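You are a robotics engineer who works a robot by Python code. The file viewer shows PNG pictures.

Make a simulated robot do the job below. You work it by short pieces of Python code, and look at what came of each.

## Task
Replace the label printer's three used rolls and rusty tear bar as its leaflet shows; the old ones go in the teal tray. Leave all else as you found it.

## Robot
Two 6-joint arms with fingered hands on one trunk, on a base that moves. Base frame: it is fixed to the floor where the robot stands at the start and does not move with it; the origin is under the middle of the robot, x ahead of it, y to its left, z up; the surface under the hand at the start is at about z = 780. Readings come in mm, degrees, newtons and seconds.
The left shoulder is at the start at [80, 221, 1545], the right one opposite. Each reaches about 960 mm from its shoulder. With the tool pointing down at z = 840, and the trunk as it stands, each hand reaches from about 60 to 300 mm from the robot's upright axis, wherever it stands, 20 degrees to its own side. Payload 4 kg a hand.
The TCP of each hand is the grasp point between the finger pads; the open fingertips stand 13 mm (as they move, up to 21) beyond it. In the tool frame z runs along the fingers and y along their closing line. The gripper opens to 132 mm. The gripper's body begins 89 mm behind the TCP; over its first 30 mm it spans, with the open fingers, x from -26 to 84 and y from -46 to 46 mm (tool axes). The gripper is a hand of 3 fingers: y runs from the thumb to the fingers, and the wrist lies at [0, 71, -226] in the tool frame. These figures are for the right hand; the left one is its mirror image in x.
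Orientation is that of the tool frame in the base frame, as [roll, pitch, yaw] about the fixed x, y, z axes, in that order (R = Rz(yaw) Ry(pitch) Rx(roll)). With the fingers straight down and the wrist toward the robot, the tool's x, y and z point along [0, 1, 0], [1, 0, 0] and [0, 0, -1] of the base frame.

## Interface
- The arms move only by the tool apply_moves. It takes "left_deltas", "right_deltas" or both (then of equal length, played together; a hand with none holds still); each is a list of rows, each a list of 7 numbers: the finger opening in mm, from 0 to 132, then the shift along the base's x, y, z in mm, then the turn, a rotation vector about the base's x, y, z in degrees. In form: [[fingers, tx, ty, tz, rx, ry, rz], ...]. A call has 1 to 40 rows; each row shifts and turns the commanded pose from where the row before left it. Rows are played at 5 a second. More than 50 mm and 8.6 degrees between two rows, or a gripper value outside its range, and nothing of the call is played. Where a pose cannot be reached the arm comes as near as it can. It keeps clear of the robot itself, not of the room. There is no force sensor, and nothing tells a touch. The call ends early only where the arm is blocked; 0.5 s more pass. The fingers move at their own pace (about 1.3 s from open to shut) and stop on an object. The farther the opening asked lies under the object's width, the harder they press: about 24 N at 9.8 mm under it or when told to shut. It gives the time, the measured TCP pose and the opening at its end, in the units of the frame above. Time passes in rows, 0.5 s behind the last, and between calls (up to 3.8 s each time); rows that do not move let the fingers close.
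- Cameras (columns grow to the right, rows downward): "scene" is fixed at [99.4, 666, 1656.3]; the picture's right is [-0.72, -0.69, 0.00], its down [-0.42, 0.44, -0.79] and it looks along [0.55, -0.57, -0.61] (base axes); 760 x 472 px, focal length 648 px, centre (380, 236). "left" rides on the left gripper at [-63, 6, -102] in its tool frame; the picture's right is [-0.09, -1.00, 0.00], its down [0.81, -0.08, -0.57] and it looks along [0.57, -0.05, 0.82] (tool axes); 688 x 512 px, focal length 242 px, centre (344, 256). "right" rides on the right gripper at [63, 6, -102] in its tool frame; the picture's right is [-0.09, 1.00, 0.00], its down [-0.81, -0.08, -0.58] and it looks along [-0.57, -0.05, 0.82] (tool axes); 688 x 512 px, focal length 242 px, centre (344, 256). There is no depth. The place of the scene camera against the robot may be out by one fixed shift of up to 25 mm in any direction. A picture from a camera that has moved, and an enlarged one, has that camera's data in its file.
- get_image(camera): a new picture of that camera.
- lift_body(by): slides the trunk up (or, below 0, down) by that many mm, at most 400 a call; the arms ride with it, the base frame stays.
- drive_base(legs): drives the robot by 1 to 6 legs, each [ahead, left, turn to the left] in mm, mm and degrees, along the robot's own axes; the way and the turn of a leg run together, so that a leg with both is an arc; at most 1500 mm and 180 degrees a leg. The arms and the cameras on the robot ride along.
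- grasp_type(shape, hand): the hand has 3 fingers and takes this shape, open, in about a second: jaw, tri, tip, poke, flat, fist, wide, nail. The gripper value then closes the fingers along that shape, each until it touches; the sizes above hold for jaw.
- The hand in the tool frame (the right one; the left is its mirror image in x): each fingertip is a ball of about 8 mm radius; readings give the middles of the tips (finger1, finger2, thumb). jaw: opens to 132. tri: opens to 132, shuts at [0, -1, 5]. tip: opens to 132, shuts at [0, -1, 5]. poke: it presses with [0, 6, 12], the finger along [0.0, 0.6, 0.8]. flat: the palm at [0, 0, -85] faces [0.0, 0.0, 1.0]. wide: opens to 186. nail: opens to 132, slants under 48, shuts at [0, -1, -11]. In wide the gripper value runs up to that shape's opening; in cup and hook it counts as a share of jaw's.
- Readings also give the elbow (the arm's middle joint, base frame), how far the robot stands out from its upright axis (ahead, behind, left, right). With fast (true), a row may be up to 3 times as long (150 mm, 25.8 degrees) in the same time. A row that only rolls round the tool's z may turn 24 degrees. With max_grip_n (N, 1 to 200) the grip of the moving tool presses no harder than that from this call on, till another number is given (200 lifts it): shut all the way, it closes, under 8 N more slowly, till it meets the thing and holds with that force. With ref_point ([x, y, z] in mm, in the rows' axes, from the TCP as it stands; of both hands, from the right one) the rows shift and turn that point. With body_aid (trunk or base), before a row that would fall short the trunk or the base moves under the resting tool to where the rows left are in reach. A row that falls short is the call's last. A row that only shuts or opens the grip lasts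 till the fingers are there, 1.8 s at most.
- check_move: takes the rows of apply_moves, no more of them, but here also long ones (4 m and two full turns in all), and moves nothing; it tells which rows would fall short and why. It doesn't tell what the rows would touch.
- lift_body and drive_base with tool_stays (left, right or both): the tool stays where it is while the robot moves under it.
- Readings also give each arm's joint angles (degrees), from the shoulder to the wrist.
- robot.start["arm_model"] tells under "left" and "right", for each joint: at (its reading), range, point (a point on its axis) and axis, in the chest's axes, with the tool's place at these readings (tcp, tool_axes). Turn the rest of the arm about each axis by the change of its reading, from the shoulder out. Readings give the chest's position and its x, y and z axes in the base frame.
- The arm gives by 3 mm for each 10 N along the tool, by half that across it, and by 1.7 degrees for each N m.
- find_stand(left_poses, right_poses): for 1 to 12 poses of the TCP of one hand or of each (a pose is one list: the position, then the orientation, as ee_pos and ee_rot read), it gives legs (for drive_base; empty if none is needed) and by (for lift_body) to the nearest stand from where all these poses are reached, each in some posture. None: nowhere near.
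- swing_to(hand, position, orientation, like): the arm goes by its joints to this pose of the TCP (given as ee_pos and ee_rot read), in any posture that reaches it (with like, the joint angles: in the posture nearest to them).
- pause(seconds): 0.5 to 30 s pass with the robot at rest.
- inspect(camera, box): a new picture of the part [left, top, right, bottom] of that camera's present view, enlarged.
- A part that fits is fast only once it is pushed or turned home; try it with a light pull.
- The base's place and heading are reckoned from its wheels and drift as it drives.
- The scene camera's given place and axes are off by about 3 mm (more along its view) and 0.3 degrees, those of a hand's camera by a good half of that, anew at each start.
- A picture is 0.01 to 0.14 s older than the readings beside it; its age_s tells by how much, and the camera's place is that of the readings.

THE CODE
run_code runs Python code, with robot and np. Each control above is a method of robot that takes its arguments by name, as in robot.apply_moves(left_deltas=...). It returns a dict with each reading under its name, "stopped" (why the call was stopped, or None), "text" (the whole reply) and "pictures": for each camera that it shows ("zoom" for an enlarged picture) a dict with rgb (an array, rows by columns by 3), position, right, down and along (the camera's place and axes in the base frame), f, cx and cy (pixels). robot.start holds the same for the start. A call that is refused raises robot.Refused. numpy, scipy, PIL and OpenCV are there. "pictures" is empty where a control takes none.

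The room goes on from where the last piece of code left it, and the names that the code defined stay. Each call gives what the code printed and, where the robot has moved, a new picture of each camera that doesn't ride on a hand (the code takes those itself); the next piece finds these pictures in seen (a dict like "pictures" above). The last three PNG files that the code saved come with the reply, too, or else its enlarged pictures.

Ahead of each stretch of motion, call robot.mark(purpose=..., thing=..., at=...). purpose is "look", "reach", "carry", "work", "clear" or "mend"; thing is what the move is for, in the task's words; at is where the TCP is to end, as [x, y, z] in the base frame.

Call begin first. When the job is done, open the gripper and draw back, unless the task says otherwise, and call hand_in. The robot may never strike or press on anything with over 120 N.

Request:
begin()

```text
The code runs in /workdir/runs/start0.
t: 0.0
left_ee_pos: [600.6, 222.0, 929.6]
left_ee_rot: [-179.9, 0.1, 90.0]
left_gripper_width: 131.9
left_shape: jaw
left_fingertips: [[-11.7, 73.9, 4.6], [11.9, 73.3, 4.7], [-0.1, -74.6, 3.2]]
left_joint angles: [0.0, 38.9, 0.0, 37.1, 0.0, -115.9, 0.0]
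left_elbow: [344.6, 220.3, 1277.2]
right_ee_pos: [596.7, -144.8, 930.8]
right_ee_rot: [-179.8, 0.0, 90.0]
right_gripper_width: 131.9
right_shape: jaw
right_fingertips: [[11.9, 74.3, 5.6], [-11.9, 74.2, 5.7], [-0.4, -75.7, 4.5]]
right_joint angles: [-7.4, 38.8, 0.0, 37.6, 5.2, -115.9, 8.0]
right_elbow: [342.2, -189.4, 1276.0]
trunk travel left (down, up): [-798.0, 42.0]
robot x, y, heading: [0.6, 1.2, -0.0]
stands out: [727.0, 290.0, 293.0, 301.0]
chest position: [5.2, 0.2, 1543.7]
chest axes: [[1.0, 0.0, -0.0036], [0.0, 1.0, -0.0002], [0.0036, 0.0002, 1.0]]
at 0 s; pictures: scene
```

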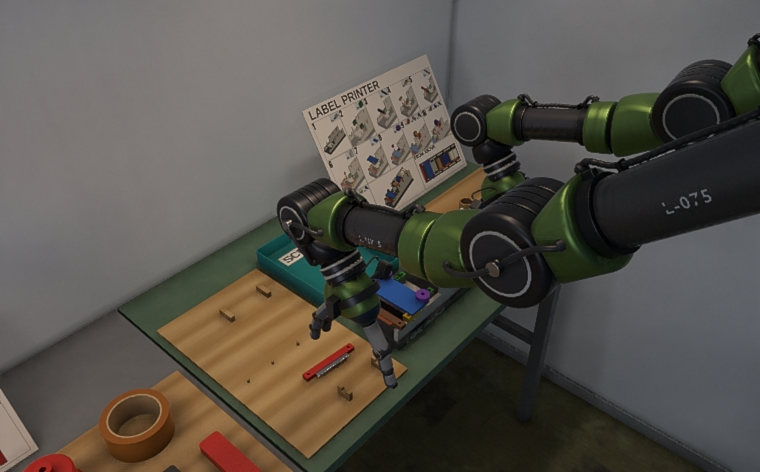

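```python
from PIL import Image
import json
def save(p,name,scale=1):
    im=Image.fromarray(np.asarray(p['rgb']).astype('uint8'))
    if scale!=1: im=im.resize((int(im.width*scale),int(im.height*scale)),Image.LANCZOS)
    im.save(name)
print(robot.start.keys())
print(robot.start['arm_model'])
L=robot.get_image(camera='left')['pictures']['left']
R=robot.get_image(camera='right')['pictures']['right']
save(L,'l.png',1.5);save(R,'r.png',1.5)
z=robot.inspect(camera='scene',box=[295,45,475,215])
print(z['text'])
save(z['pictures']['zoom'],'z.png')
print({k:v for k,v in z['pictures']['zoom'].items() if k!='rgb'},z['pictures']['zoom']['rgb'].shape)
```

```text
dict_keys(['stopped', 'text', 't', 'left_ee_pos', 'left_ee_rot', 'left_gripper_width', 'left_shape', 'left_fingertips', 'left_joint angles', 'left_elbow', 'right_ee_pos', 'right_ee_rot', 'right_gripper_width', 'right_shape', 'right_fingertips', 'right_joint angles', 'right_elbow', 'trunk travel left (down, up)', 'robot x, y, heading', 'stands out', 'chest position', 'chest axes', 'pictures', 'arm_model'])
{'left': {'at': [0.0, 38.95, 0.0, 37.09, 0.0, -115.94, 0.0], 'range': [[-107.0, 107.0], [-66.0, 124.0], [0.0, 0.0], [2.0, 147.0], [-164.0, 164.0], [-115.0, 115.0], [-172.0, 172.0]], 'point': [[74.1, 220.5, 104.1], [74.5, 220.5, 0.5], [145.5, 220.5, -86.8], [340.7, 220.6, -266.4], [438.0, 220.6, -329.2], [663.8, 220.6, -384.5], [619.1, 220.6, -438.4]], 'axis': [[-0.0036, -0.0002, 1.0], [0.0, -1.0, -0.0002], [0.0, 0.0, 0.0], [0.0, -1.0, -0.0002], [-0.9713, -0.0001, 0.2378], [0.0, -1.0, -0.0003], [0.6386, -0.0002, 0.7695]], 'slides': [False, False, False, False, False, False, False], 'tcp': [594.4, 220.6, -610.5], 'tool_axes': [[0.0, 1.0, 0.0002], [1.0, -0.0001, 0.0054], [0.0054, 0.0002, -1.0]]}, 'right': {'at': [-7.37, 38.83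, 0.0, 37.56, 5.24, -115.92, 7.97], 'range': [[-107.0, 107.0], [-66.0, 124.0], [0.0, 0.0], [2.0, 147.0], [-164.0, 164.0], [-115.0, 115.0], [-172.0, 172.0]], 'point': [[74.1, -221.2, 104.0], [74.5, -221.2, 0.4], [144.7, -212.1, -87.0], [337.9, -187.2, -267.0], [434.8, -174.7, -329.3], [659.1, -145.7, -383.3], [614.5, -145.7, -437.1]], 'axis': [[0.0036, 0.0002, -1.0], [0.1282, -0.9917, 0.0003], [0.0, 0.0, 0.0], [0.1282, -0.9917, 0.0003], [0.9647, 0.1247, -0.2319], [0.1067, -0.9903, -0.0886], [-0.6382, 0.0001, -0.7699]], 'slides': [False, False, False, False, False, False, False], 'tcp': [589.8, -145.6, -609.3], 'tool_axes': [[0.0, 1.0, 0.0001], [1.0, 0.0, 0.006], [0.006, 0.0001, -1.0]]}}
2.78 times; it has an f, cx and cy of its own
{'position': array([  99.4,  666. , 1656.3]), 'right': array([-0.723 , -0.6908,  0.    ]), 'down': array([-0.4199,  0.4395, -0.7941]), 'along': array([ 0.5486, -0.5741, -0.6078]), 'f': 1800.3, 'cx': 366.1, 'cy': 530.3, 'age_s': 0.049} (472, 760, 3)
at 0 s; pictures: l.png, r.png, z.png
```

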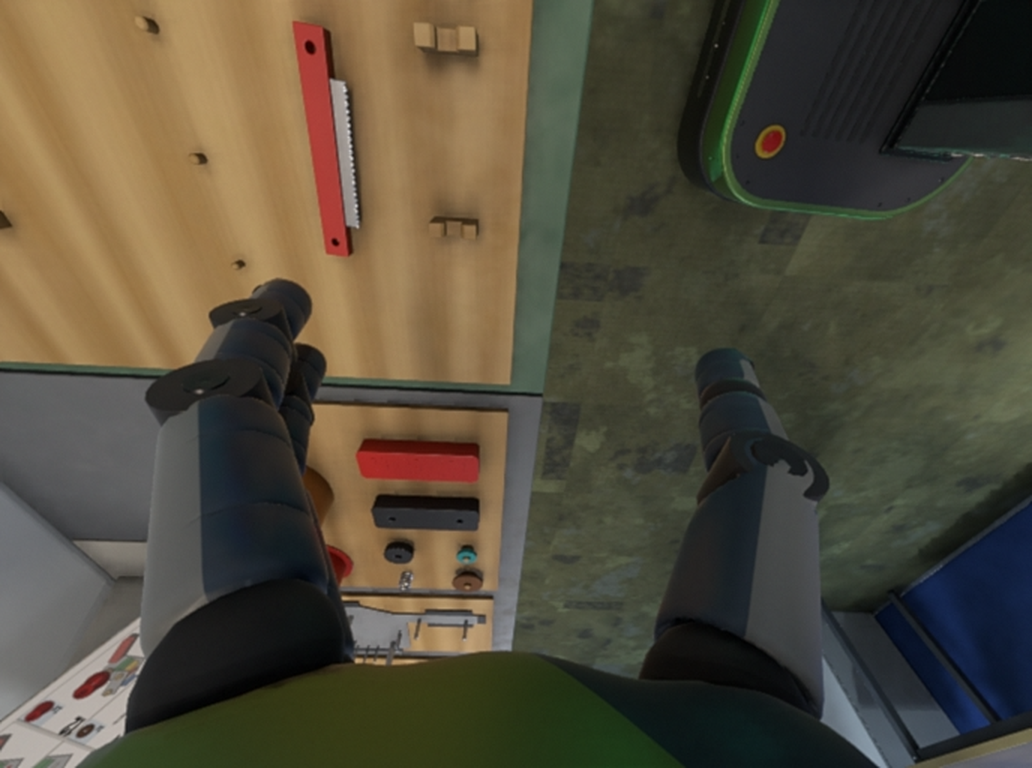

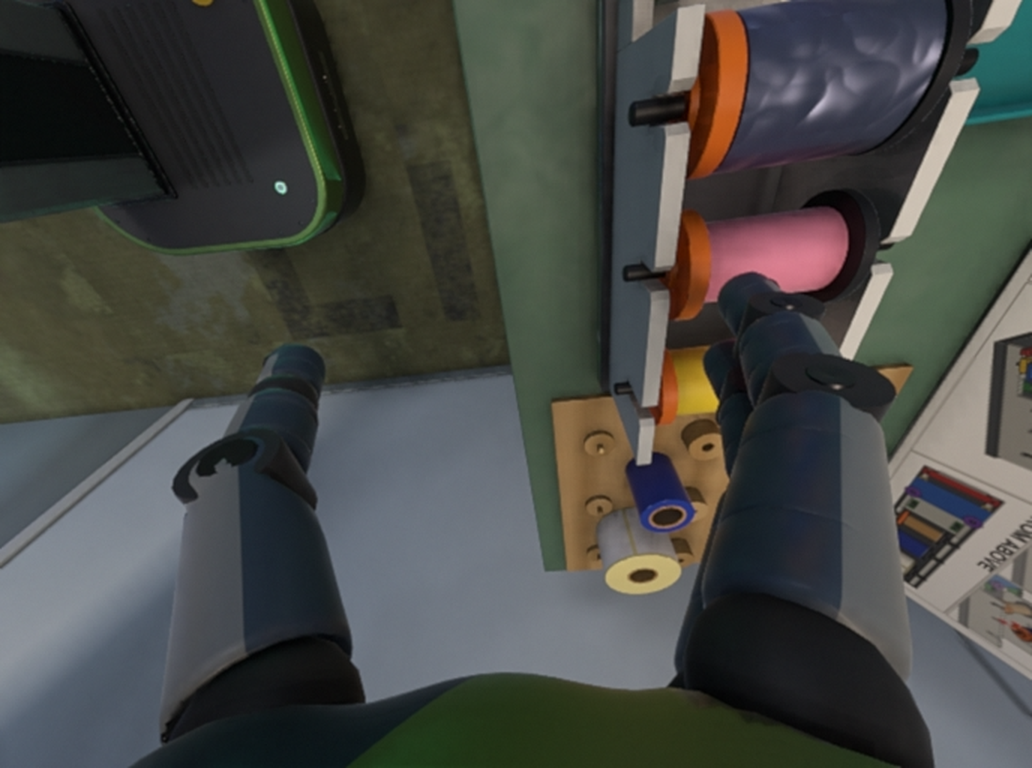

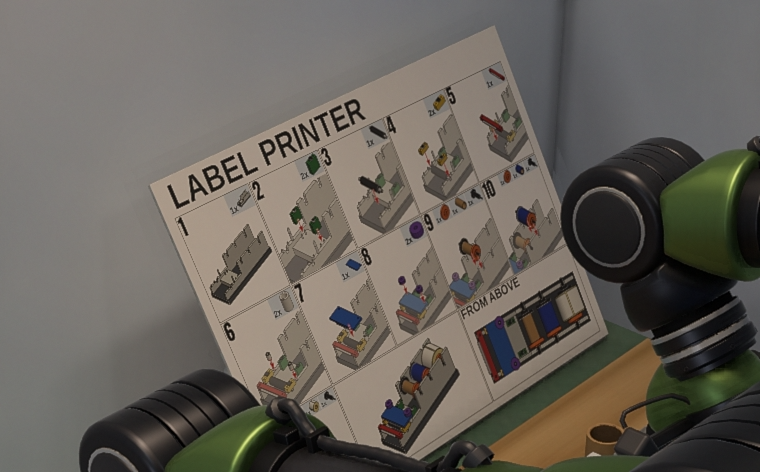

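```python
def zoom(cam,box,name,scale=1):
    z=robot.inspect(camera=cam,box=box)['pictures']['zoom']
    save(z,name,scale); return z
za=zoom('scene',[305,95,395,160],'a.png',1.6)
zb=zoom('scene',[365,60,455,130],'b.png',1.6)
zc=zoom('scene',[320,135,410,205],'c.png',1.6)
```

```text
at 0 s; pictures: a.png, b.png, c.png
```

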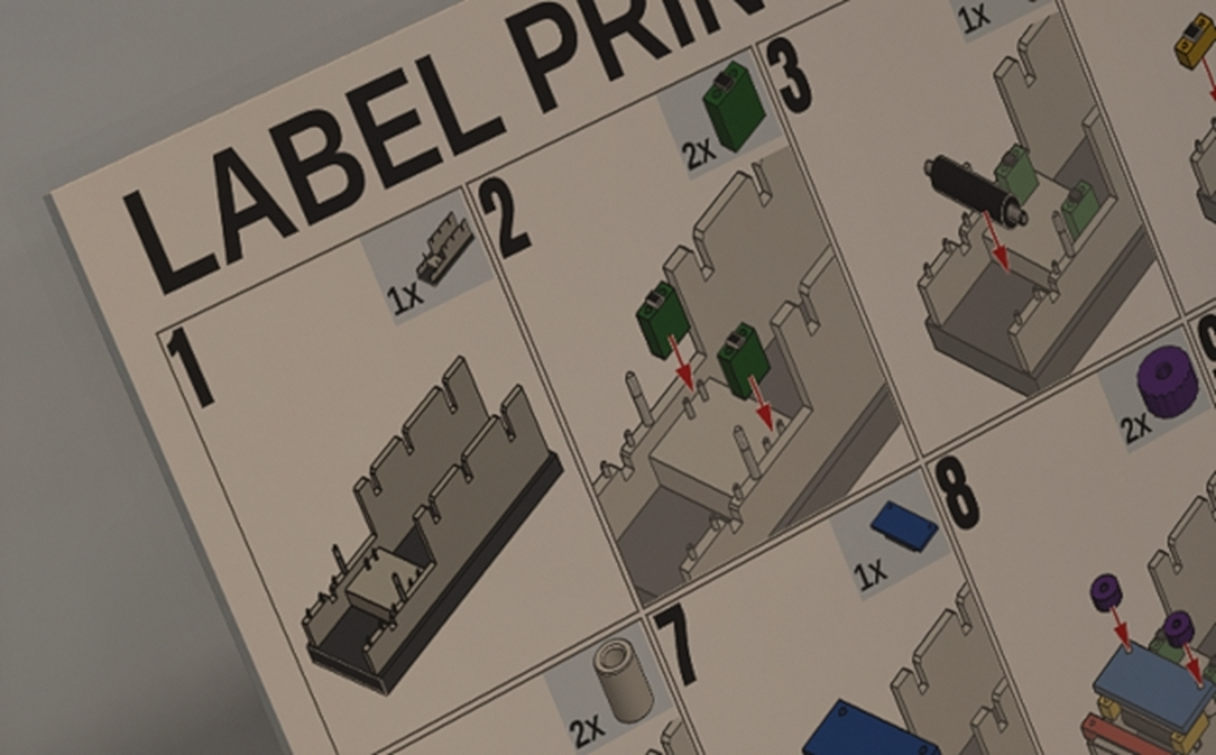

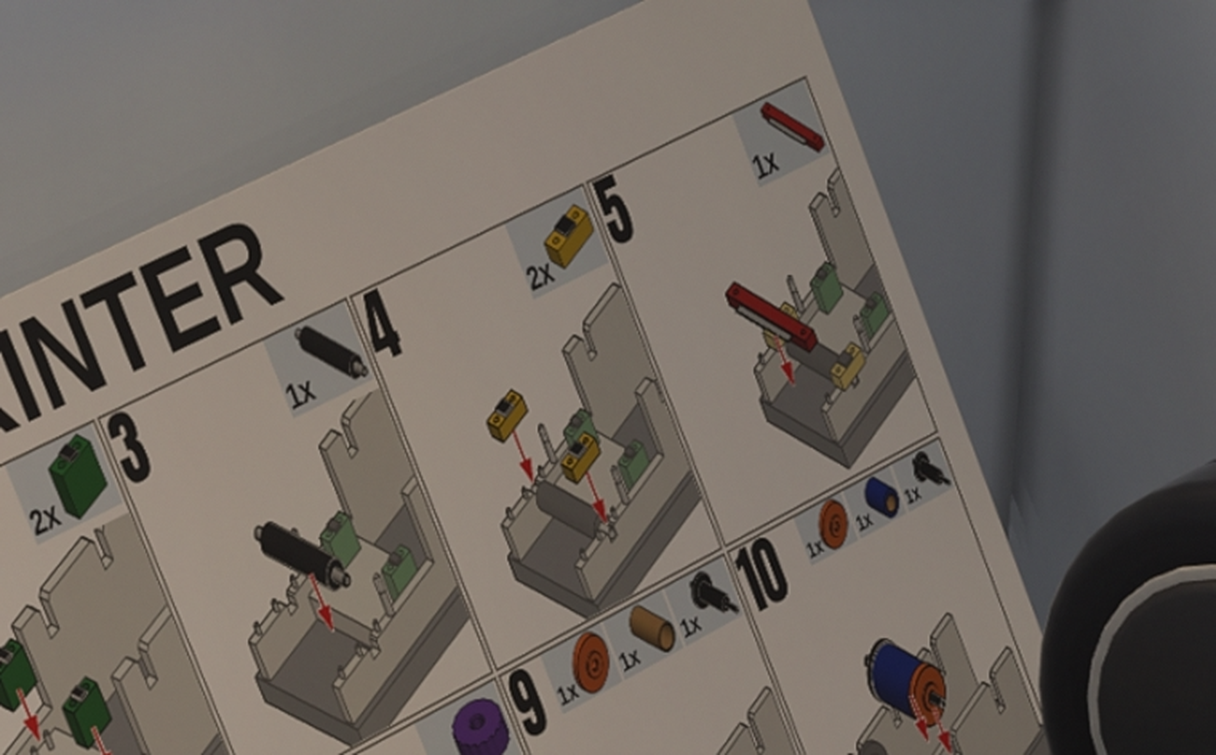

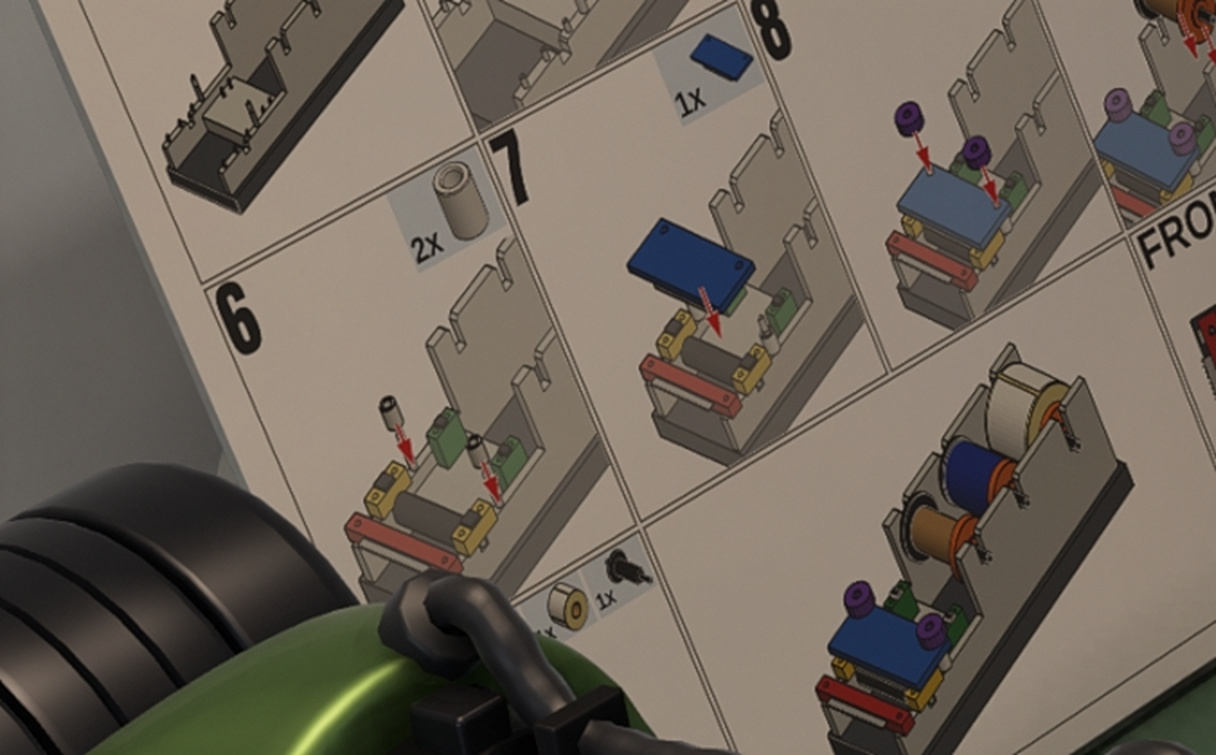

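```python
zd=zoom('scene',[375,100,460,160],'a.png',1.6)
ze=zoom('scene',[375,135,470,210],'b.png',1.6)
zf=zoom('scene',[350,250,480,350],'c.png',1.6)
```

```text
at 0 s; pictures: a.png, b.png, c.png
```

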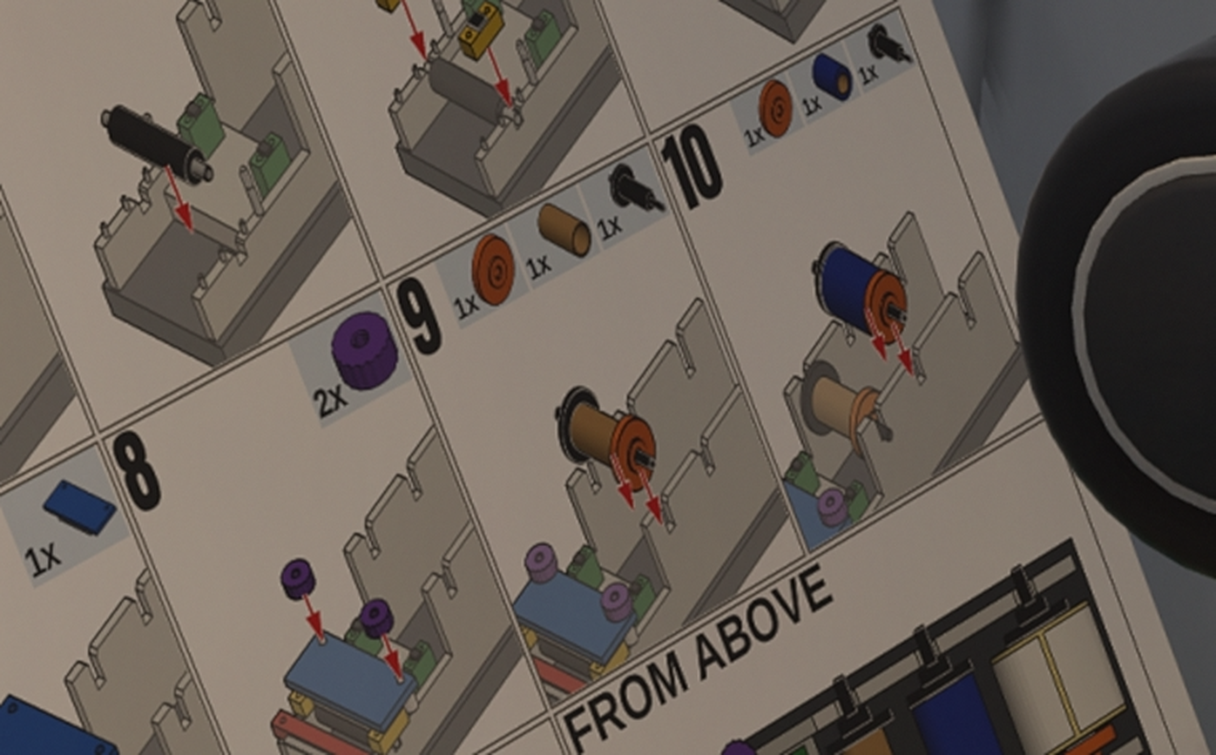

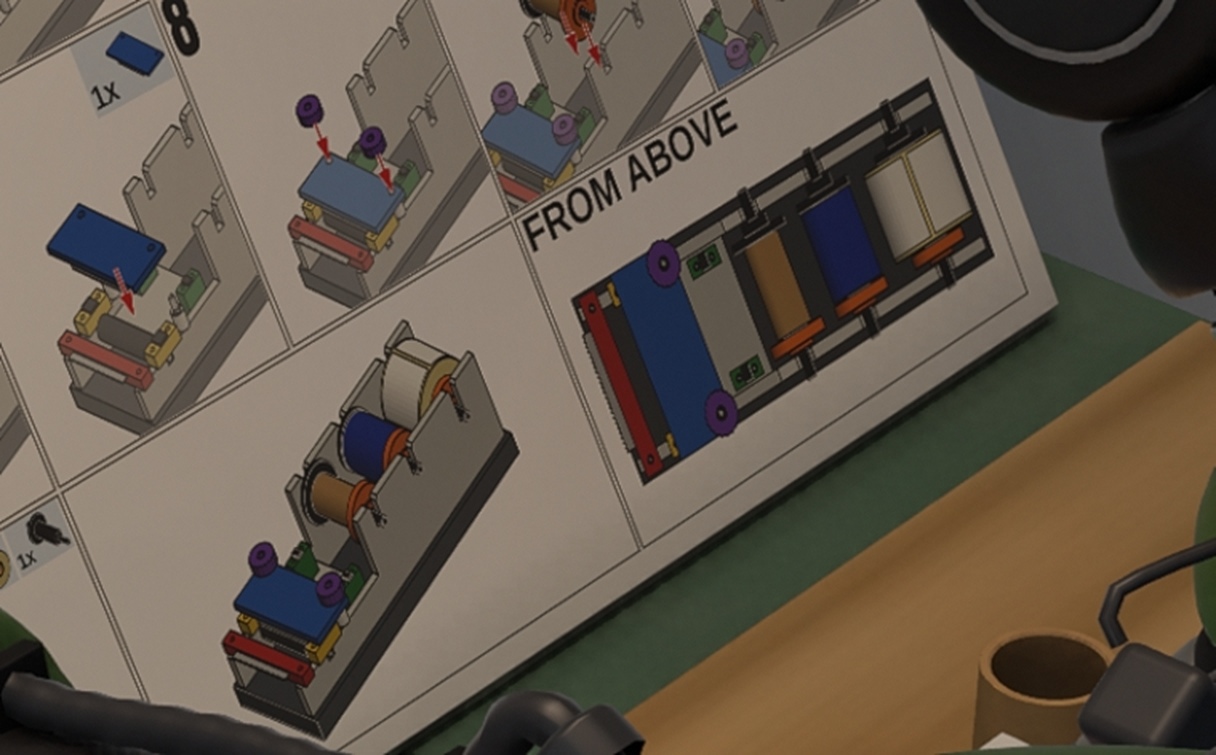

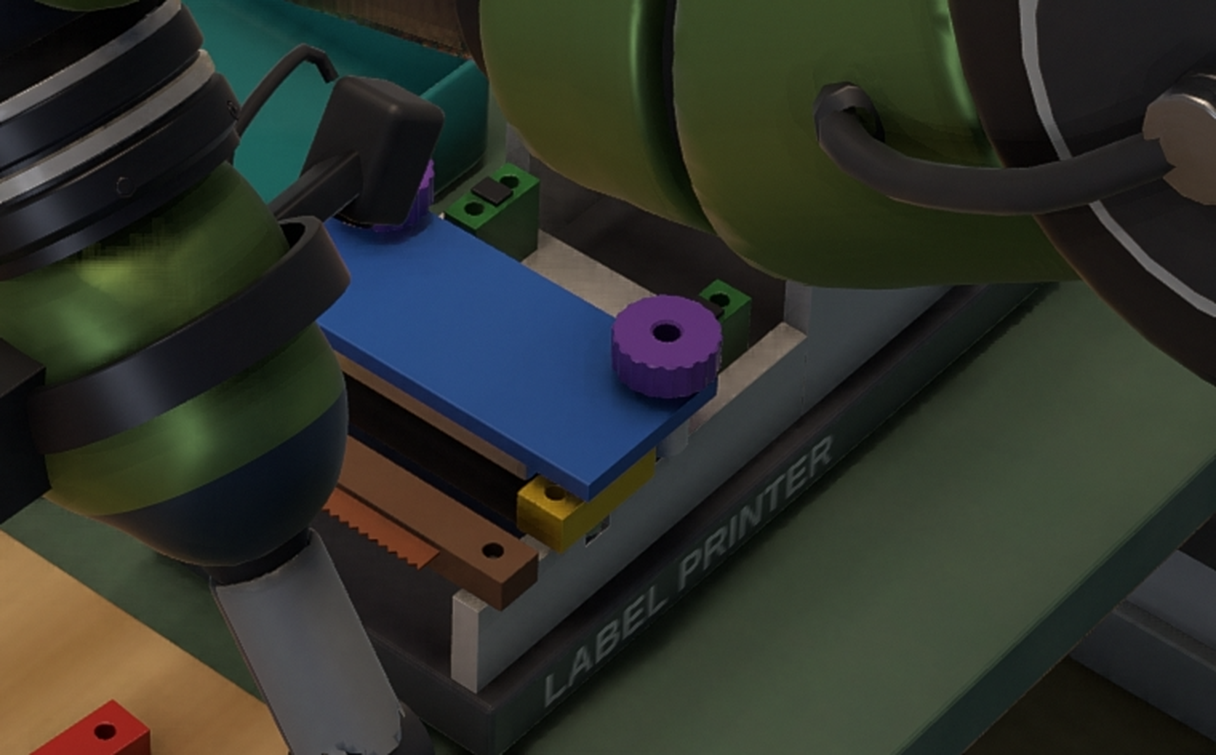

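```python
z1=zoom('right',[350,240,520,410],'a.png',1.6)
z2=zoom('right',[390,0,688,220],'b.png',1.6)
z3=zoom('scene',[420,150,540,240],'c.png',1.6)
```

```text
at 0 s; pictures: a.png, b.png, c.png
```

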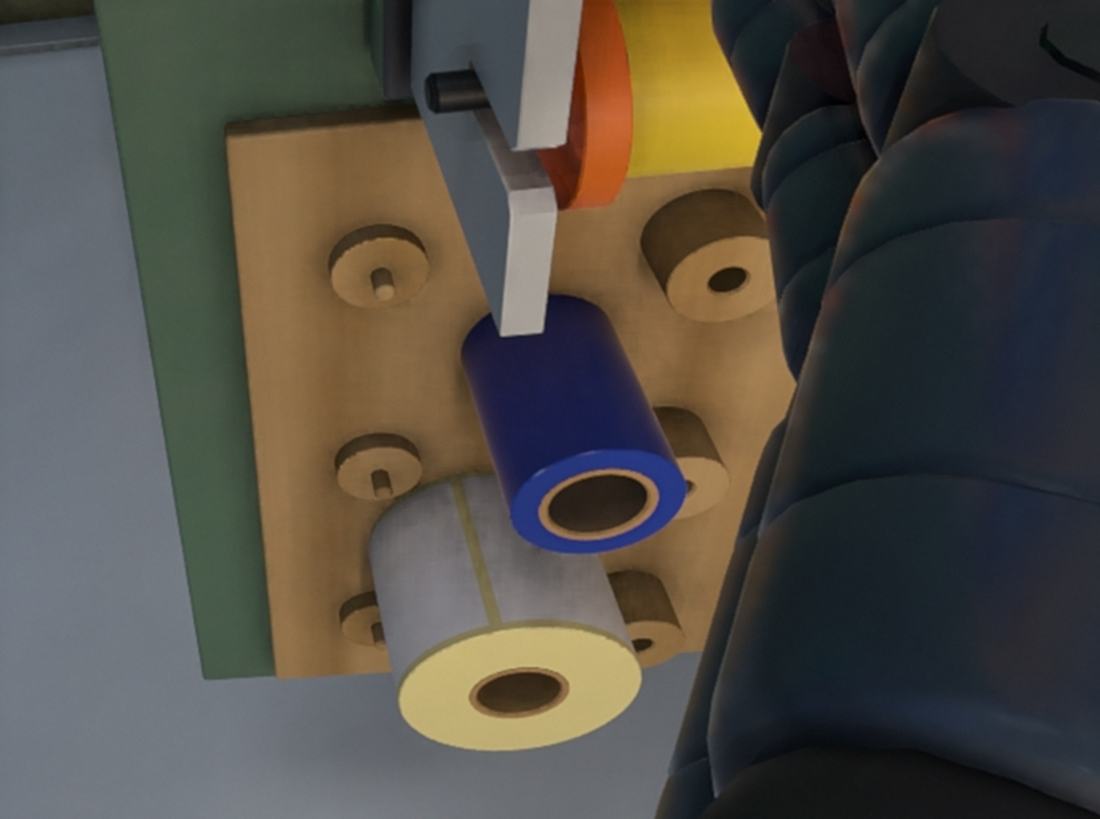

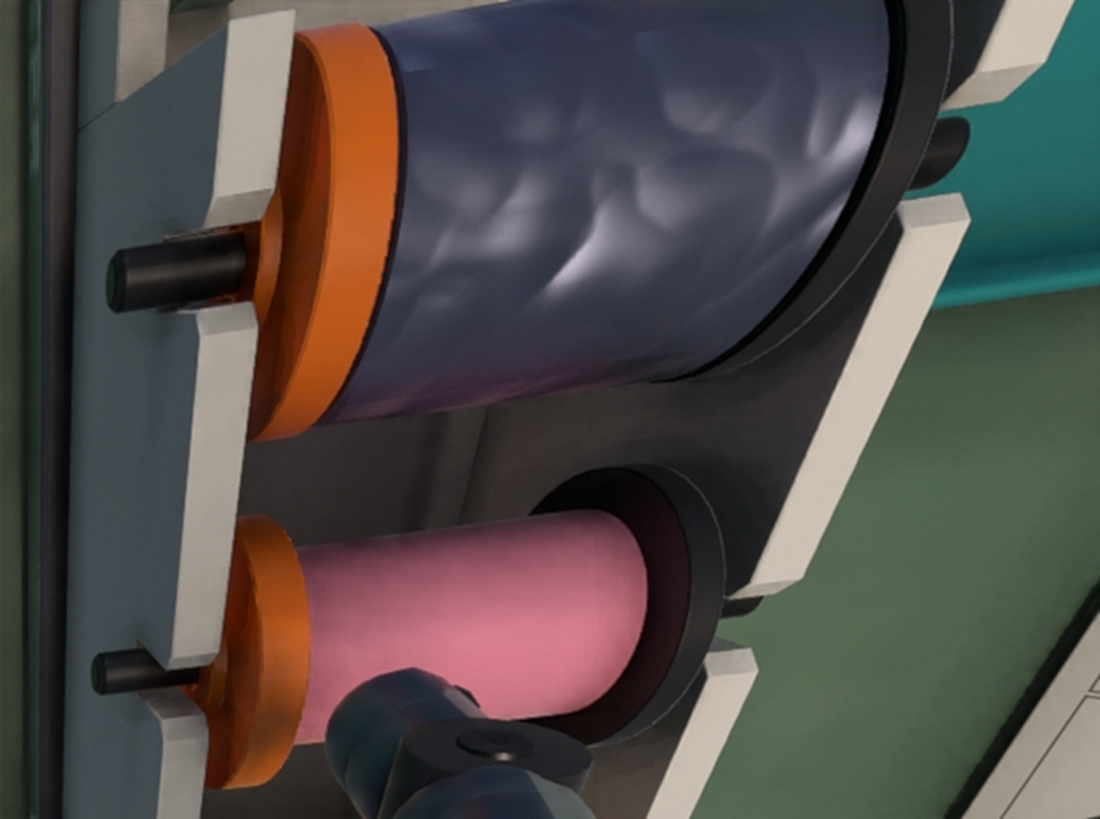

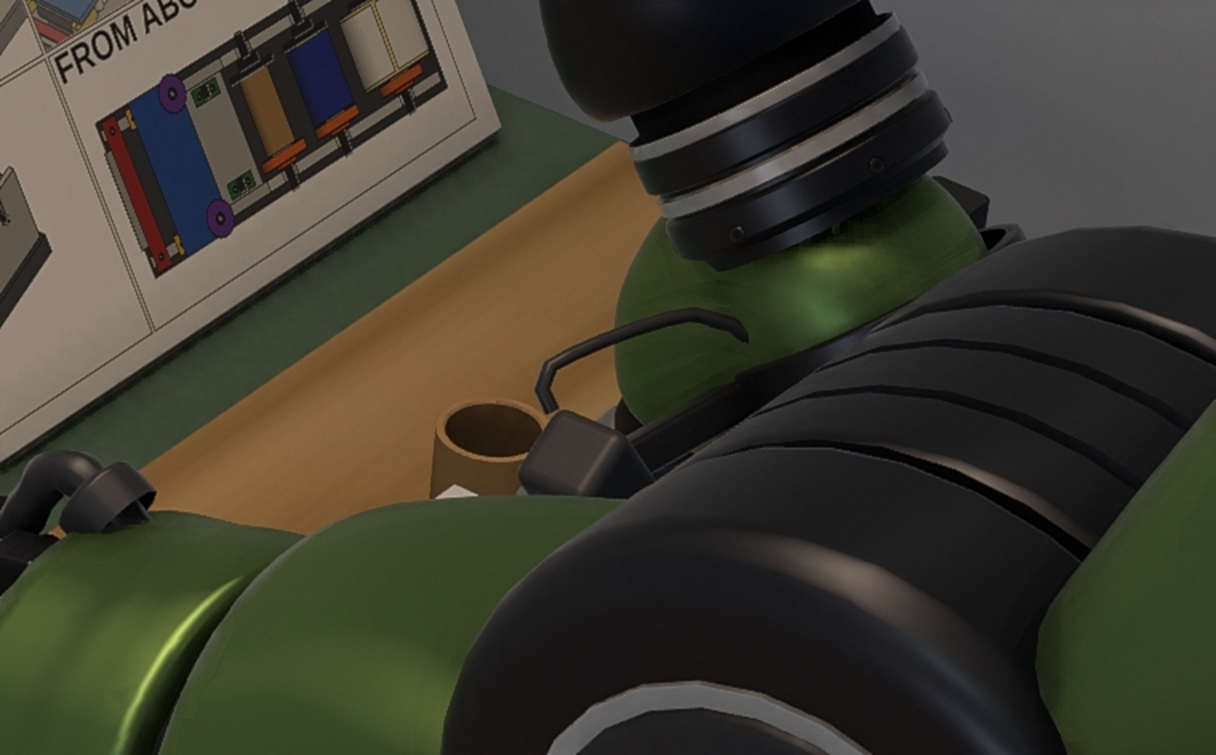

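```python
z4=zoom('scene',[150,220,420,460],'a.png',1.6)
z5=zoom('left',[150,0,350,190],'b.png',1.6)
z6=zoom('scene',[285,330,395,410],'c.png',1.6)
```

```text
at 0 s; pictures: a.png, b.png, c.png
```

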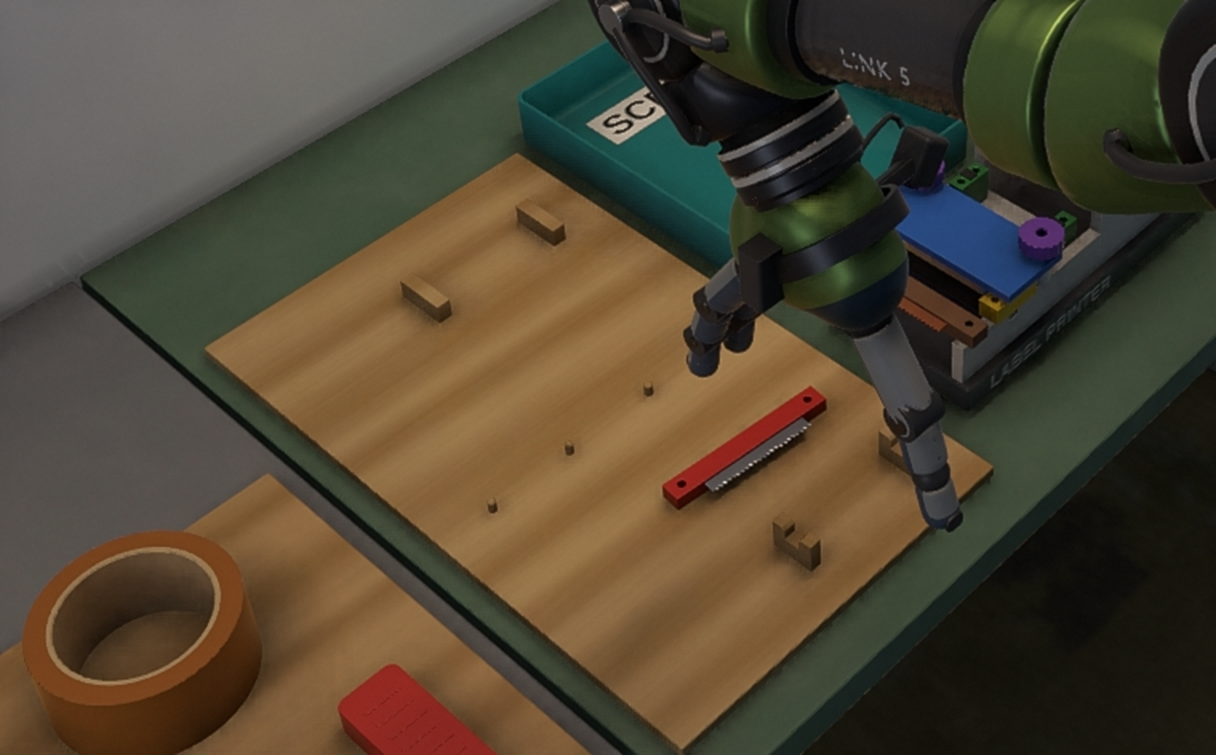

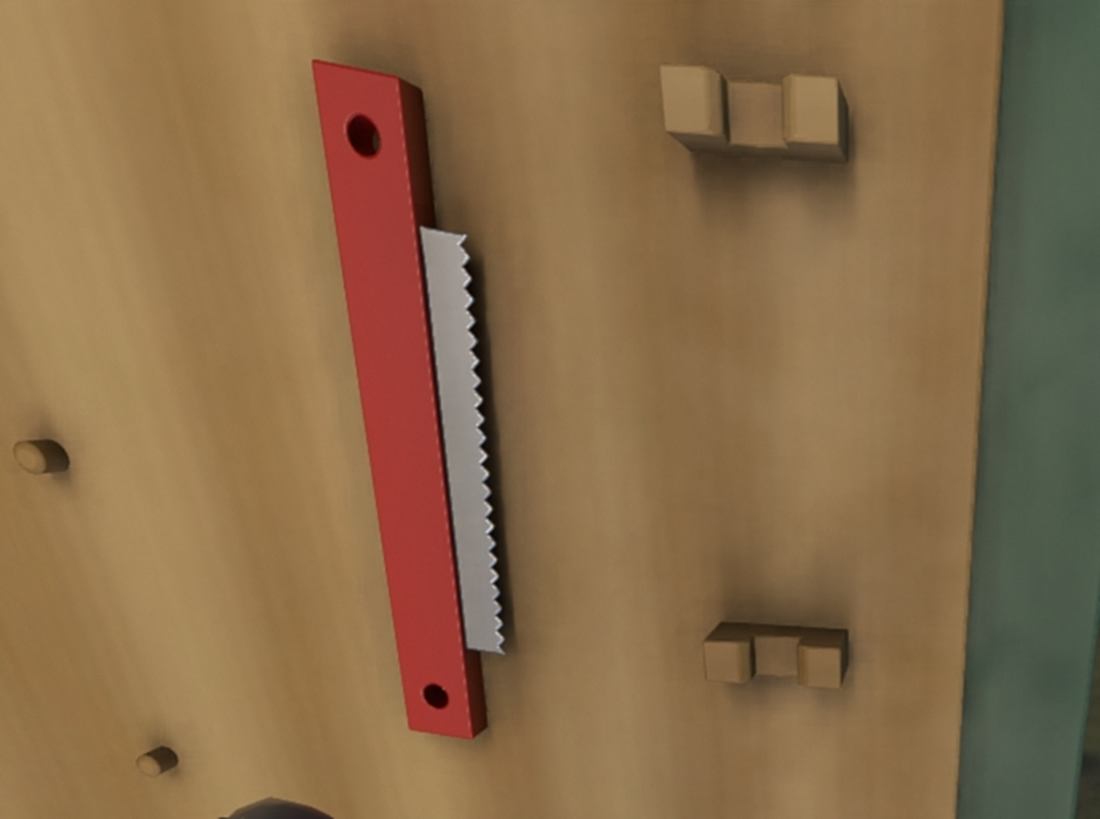

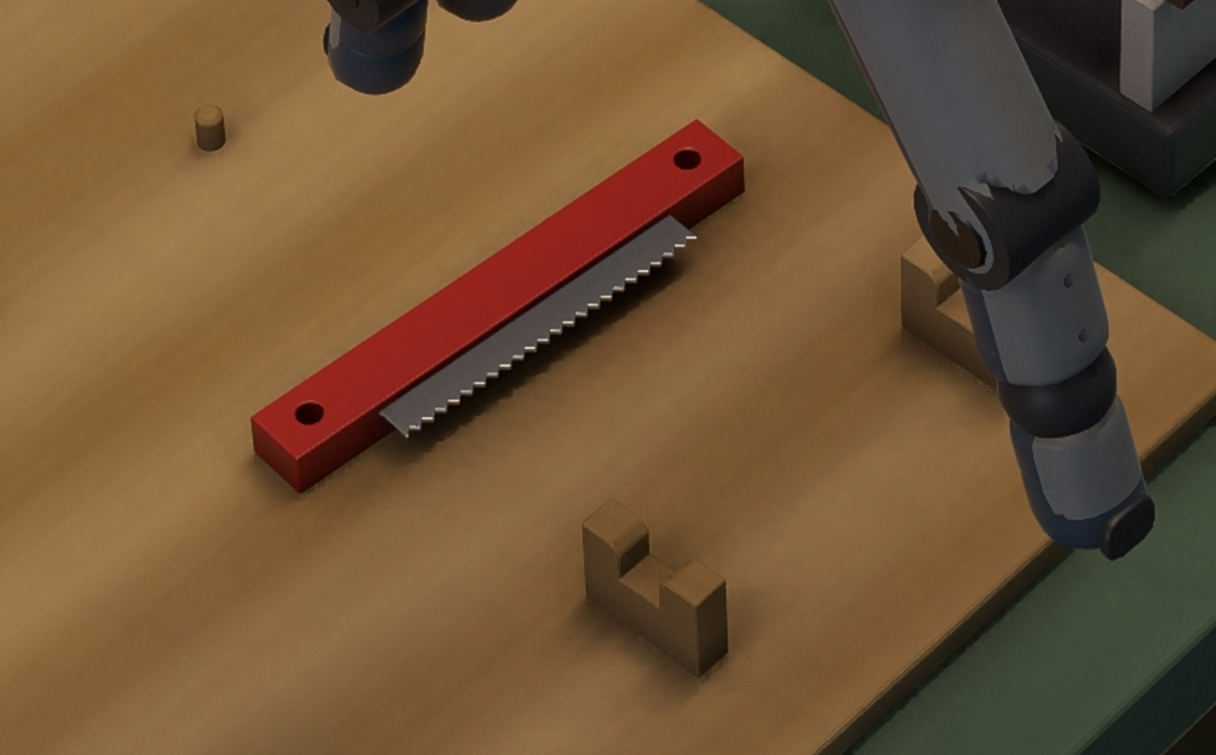

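```python
from scipy.spatial.transform import Rotation as Rot
np.set_printoptions(precision=1,suppress=True,linewidth=160)
def ray(p,u,v,s=1):
    u=(u+0.5)/s-0.5;v=(v+0.5)/s-0.5
    d=np.array(p['along'])+np.array(p['right'])*(u-p['cx'])/p['f']+np.array(p['down'])*(v-p['cy'])/p['f']
    return np.array(p['position'],float),d/np.linalg.norm(d)
def onpl(p,u,v,val,s=1,ax=2):
    o,d=ray(p,u,v,s); return o+d*(val-o[ax])/d[ax]
def tri(*rays):
    A=np.zeros((3,3));b=np.zeros(3)
    for o,d in rays:
        M=np.eye(3)-np.outer(d,d);A+=M;b+=M@o
    x=np.linalg.solve(A,b)
    return x,np.array([np.linalg.norm(np.cross(x-o,d)) for o,d in rays])
def proj(p,X,s=1):
    X=np.asarray(X,float)-p['position']
    z=X@p['along']
    return np.stack([(p['cx']+p['f']*(X@p['right'])/z+0.5)*s-0.5,(p['cy']+p['f']*(X@p['down'])/z+0.5)*s-0.5],-1)
for n,a,b in [('h1',(363,135),(686,158)),('h2',(435,696),(309,412)),('c1',(314,61),(697,120)),('c2',(400,78),(744,157)),('c3',(409,729),(252,418)),('c4',(472,738),(298,457)),('peg',(34,455),None)]:
    if b: print(n,tri(ray(z5,*a,1.6),ray(z6,*b,1.6)))
print('peg',tri(ray(z5,34,455,1.6),ray(z4,569,445,1.6)),tri(ray(z5,151,762,1.6),ray(z4,492,502,1.6)))
for k in ['position','right','down','along','f','cx','cy']: print(k,L[k],R[k],z5[k])
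print(robot.start['text'])
```

```text
h1 (array([698.1, 132.1, 800.4]), array([8.3, 8.3]))
h2 (array([702.5, 221.1, 802. ]), array([8.1, 8.1]))
c1 (array([703.5, 124.1, 800.8]), array([8.4, 8.4]))
c2 (array([691.6, 123.9, 798.4]), array([8.4, 8.4]))
c3 (array([709.2, 228.6, 801.8]), array([8.1, 8.1]))
c4 (array([696.4, 229.2, 801.4]), array([8.1, 8.1]))
peg (array([839. , 197.7, 708.2]), array([6.5, 6.5])) (array([818.2, 268.2, 733. ]), array([6.6, 6.6]))
position [ 606.4  157.8 1032.5] [ 603.2  -82.1 1033.5] [ 606.4  157.8 1032.5]
right [-1.  -0.1  0. ] [ 1.  -0.1 -0. ] [-1.  -0.1  0. ]
down [-0.1  0.8  0.6] [-0.1 -0.8  0.6] [-0.1  0.8  0.6]
along [-0.1  0.6 -0.8] [-0.1 -0.6 -0.8] [-0.1  0.6 -0.8]
f 242.1 242.1 652.3
cx 344.0 344.0 597.3
cy 256.0 256.0 689.9
t: 0.0
left_ee_pos: [600.6, 222.0, 929.6]
left_ee_rot: [-179.9, 0.1, 90.0]
left_gripper_width: 131.9
left_shape: jaw
left_fingertips: [[-11.7, 73.9, 4.6], [11.9, 73.3, 4.7], [-0.1, -74.6, 3.2]]
left_joint angles: [0.0, 38.9, 0.0, 37.1, 0.0, -115.9, 0.0]
left_elbow: [344.6, 220.3, 1277.2]
right_ee_pos: [596.7, -144.8, 930.8]
right_ee_rot: [-179.8, 0.0, 90.0]
right_gripper_width: 131.9
right_shape: jaw
right_fingertips: [[11.9, 74.3, 5.6], [-11.9, 74.2, 5.7], [-0.4, -75.7, 4.5]]
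right_joint angles: [-7.4, 38.8, 0.0, 37.6, 5.2, -115.9, 8.0]
right_elbow: [342.2, -189.4, 1276.0]
trunk travel left (down, up): [-798.0, 42.0]
robot x, y, heading: [0.6, 1.2, -0.0]
stands out: [727.0, 290.0, 293.0, 301.0]
chest position: [5.2, 0.2, 1543.7]
chest axes: [[1.0, 0.0, -0.0036], [0.0, 1.0, -0.0002], [0.0036, 0.0002, 1.0]]
at 0 s; pictures: none, as the robot has not moved
```

```python
import cv2
st=robot.start
def Rm(rot): return Rot.from_euler('xyz',rot,degrees=True).as_matrix()
def tips(st,h):
    return np.array(st[h+'_ee_pos'])+np.array(st[h+'_fingertips'])@Rm(st[h+'_ee_rot']).T
def over(p,name,pts=(),s=1.6,rad=None,lines=()):
    im=cv2.resize(np.asarray(p['rgb']).astype('uint8'),None,fx=s,fy=s,interpolation=cv2.INTER_CUBIC)
    for X in pts:
        q=proj(p,X,s)
        if not np.all(np.abs(q)<1e4): continue
        if rad:
            r=rad*p['f']*s/np.linalg.norm(np.array(X)-p['position'])
            cv2.circle(im,(int(q[0]),int(q[1])),int(r),(0,255,255),1)
        cv2.drawMarker(im,(int(round(q[0])),int(round(q[1]))),(0,255,0),cv2.MARKER_CROSS,10,1)
    for ln in lines:
        q=proj(p,np.array(ln),s)
        cv2.polylines(im,[np.round(q*8).astype(np.int32)],False,(0,255,0),1,cv2.LINE_AA,3)
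    Image.fromarray(im).save(name)
z7=robot.inspect(camera='scene',box=[295,315,415,400])['pictures']['zoom']
print(tips(st,'left'))
over(z7,'a.png',tips(st,'left'),rad=8)
over(L,'b.png',tips(st,'left'),rad=8)
print(proj(z7,tips(st,'left'),1.6))
```

```text
[[674.5 210.3 924.9]
 [673.9 233.9 924.8]
 [526.  221.9 926.5]]
[[260.9  82.4]
 [162.4 154.5]
 [820.2 566. ]]
at 0 s; pictures: a.png, b.png
```

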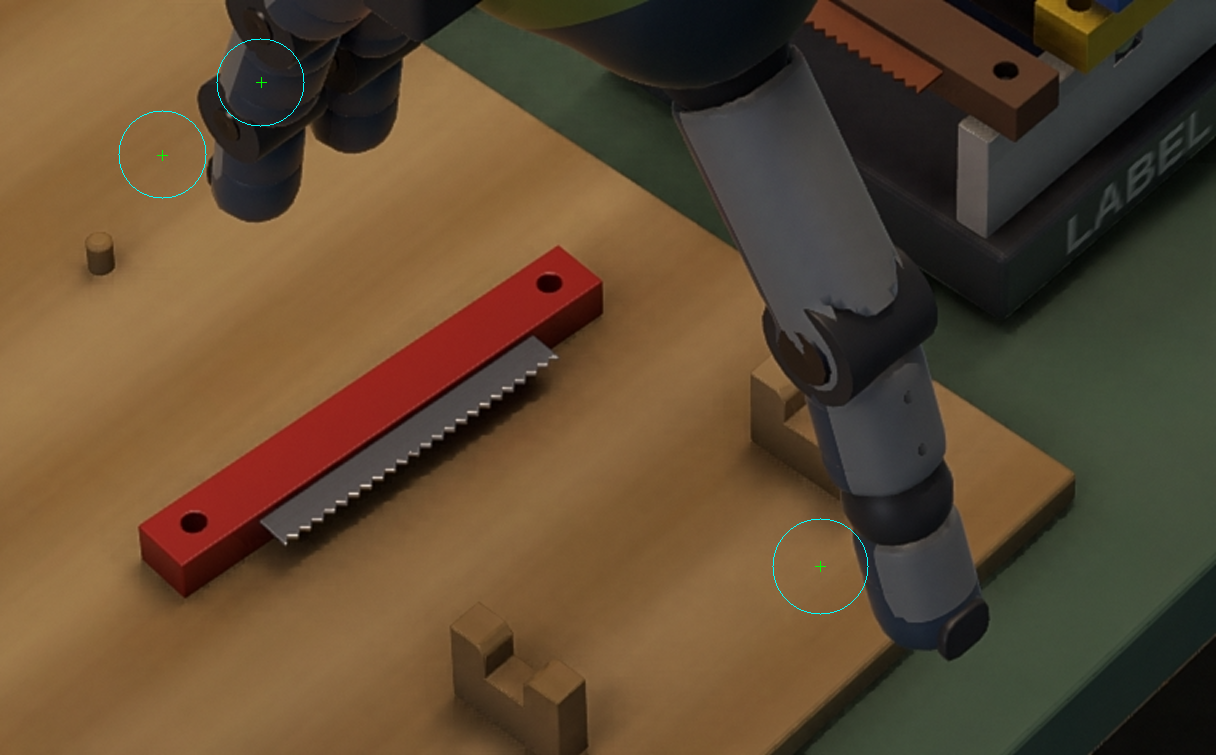

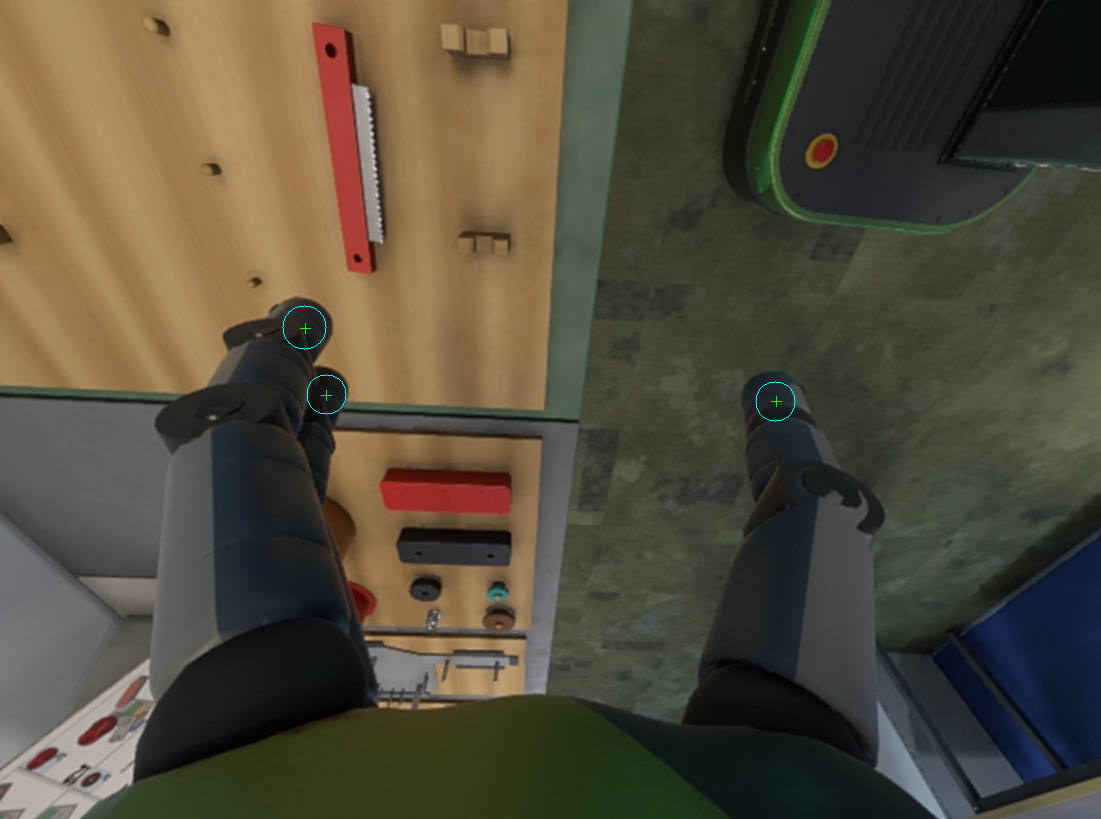

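```python
from scipy.optimize import least_squares
def sh(p,d):
    q=dict(p);q['position']=np.array(p['position'])+d;return q
obs=np.array([(353,111),(255,178),(925,602)])
pairs=[((363,135),(686,158)),((435,696),(309,412)),((314,61),(697,120)),((400,78),(744,157)),((409,729),(252,418)),((472,738),(298,457))]
def res(d):
    r=list(((proj(sh(z7,d),tips(st,'left'),1.6)-obs)/5.4).ravel())
    for a,b in pairs:
        r.append(tri(ray(z5,*a,1.6),ray(sh(z6,d),*b,1.6))[1][0])
    r+=list(d/15)
    return r
s=least_squares(res,np.zeros(3));DS=s.x;print(DS,s.fun)
for a,b in pairs: print(tri(ray(z5,*a,1.6),ray(sh(z6,DS),*b,1.6)))
for a,b in [((34,455),(569,445)),((151,762),(492,502))]: print(tri(ray(z5,*a,1.6),ray(sh(z4,DS),*b,1.6)))
print('pegs',tri(ray(L,197,158,1.5),ray(sh(z4,DS),569,445,1.6)),tri(ray(L,237,264,1.5),ray(sh(z4,DS),492,502,1.6)),tri(ray(L,143,23,1.5),ray(sh(z4,DS),648,385,1.6)))
print('board corner',tri(ray(L,511,383,1.5),ray(sh(z4,DS),683,748,1.6)))
print('table corner',tri(ray(L,542,393,1.5),ray(sh(robot.start['pictures']['scene'],DS),325,472,1.0)))
```

```text
[17.4  6.1 -1. ] [-0.1 -0.3 -0.   0.8 -0.  -0.5  0.3  0.1  0.1  0.2  0.3  0.1  1.2  0.4 -0.1]
(array([707.9, 135.1, 797.3]), array([0.3, 0.3]))
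(array([712.8, 225.3, 797.8]), array([0.1, 0.1]))
(array([713.8, 126.6, 796.9]), array([0.1, 0.1]))
(array([700.1, 127.5, 797.6]), array([0.2, 0.2]))
(array([719.9, 233.1, 797.2]), array([0.3, 0.3]))
(array([706.4, 233.6, 797.9]), array([0.1, 0.1]))
(array([856.6, 200. , 696. ]), array([0.3, 0.3]))
(array([832.3, 272.8, 725.2]), array([0.2, 0.2]))
pegs (array([856.4, 199.8, 695.3]), array([0.8, 0.8])) (array([832.8, 272.4, 723.8]), array([0.6, 0.6])) (array([876.8, 120.9, 673.4]), array([0.5, 0.5]))
board corner (array([595. , 328.6, 787.6]), array([0.1, 0.1]))
table corner (array([563.8, 331.2, 789.4]), array([5.8, 5.8]))
at 0 s; pictures: none, as the robot has not moved
```

```python
def ortho(p,z,xr,yr,k=2.0,name=None,grid=50,ax=2):
    # image: up=+x, left=+y
    xs=np.arange(xr[1],xr[0],-1/k);ys=np.arange(yr[1],yr[0],-1/k)
    X,Y=np.meshgrid(xs,ys,indexing='ij')
    P=np.stack([X,Y,np.full_like(X,z)],-1)
    q=proj(p,P).astype(np.float32)
    im=cv2.remap(np.asarray(p['rgb']).astype('uint8'),q[...,0],q[...,1],cv2.INTER_CUBIC)
    im[((P-p['position'])@p['along'])<0]=0
    if grid:
        for x in range(int(np.ceil(xr[0]/grid)*grid),int(xr[1])+1,grid):
            r=int(round((xr[1]-x)*k));cv2.line(im,(0,r),(12,r),(255,255,0),1);cv2.putText(im,str(x),(14,r+4),0,0.4,(255,255,0),1)
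            for y in range(int(np.ceil(yr[0]/grid)*grid),int(yr[1])+1,grid):
                c=int(round((yr[1]-y)*k));cv2.drawMarker(im,(c,r),(255,255,0),cv2.MARKER_CROSS,5,1)
        for y in range(int(np.ceil(yr[0]/grid)*grid),int(yr[1])+1,grid):
            c=int(round((yr[1]-y)*k));cv2.putText(im,str(y),(c-12,12),0,0.4,(255,255,0),1)
    if name: Image.fromarray(im).save(name)
    return im
S0=sh(robot.inspect(camera='scene',box=[140,120,560,380])['pictures']['zoom'],DS)
ortho(S0,787,(520,1150),(-600,380),1.3,'a.png')
ortho(R,787,(520,950),(-700,0),1.6,'b.png')
ortho(L,787,(520,950),(80,400),2,'c.png');
```

```text
at 0 s; pictures: a.png, b.png, c.png
```

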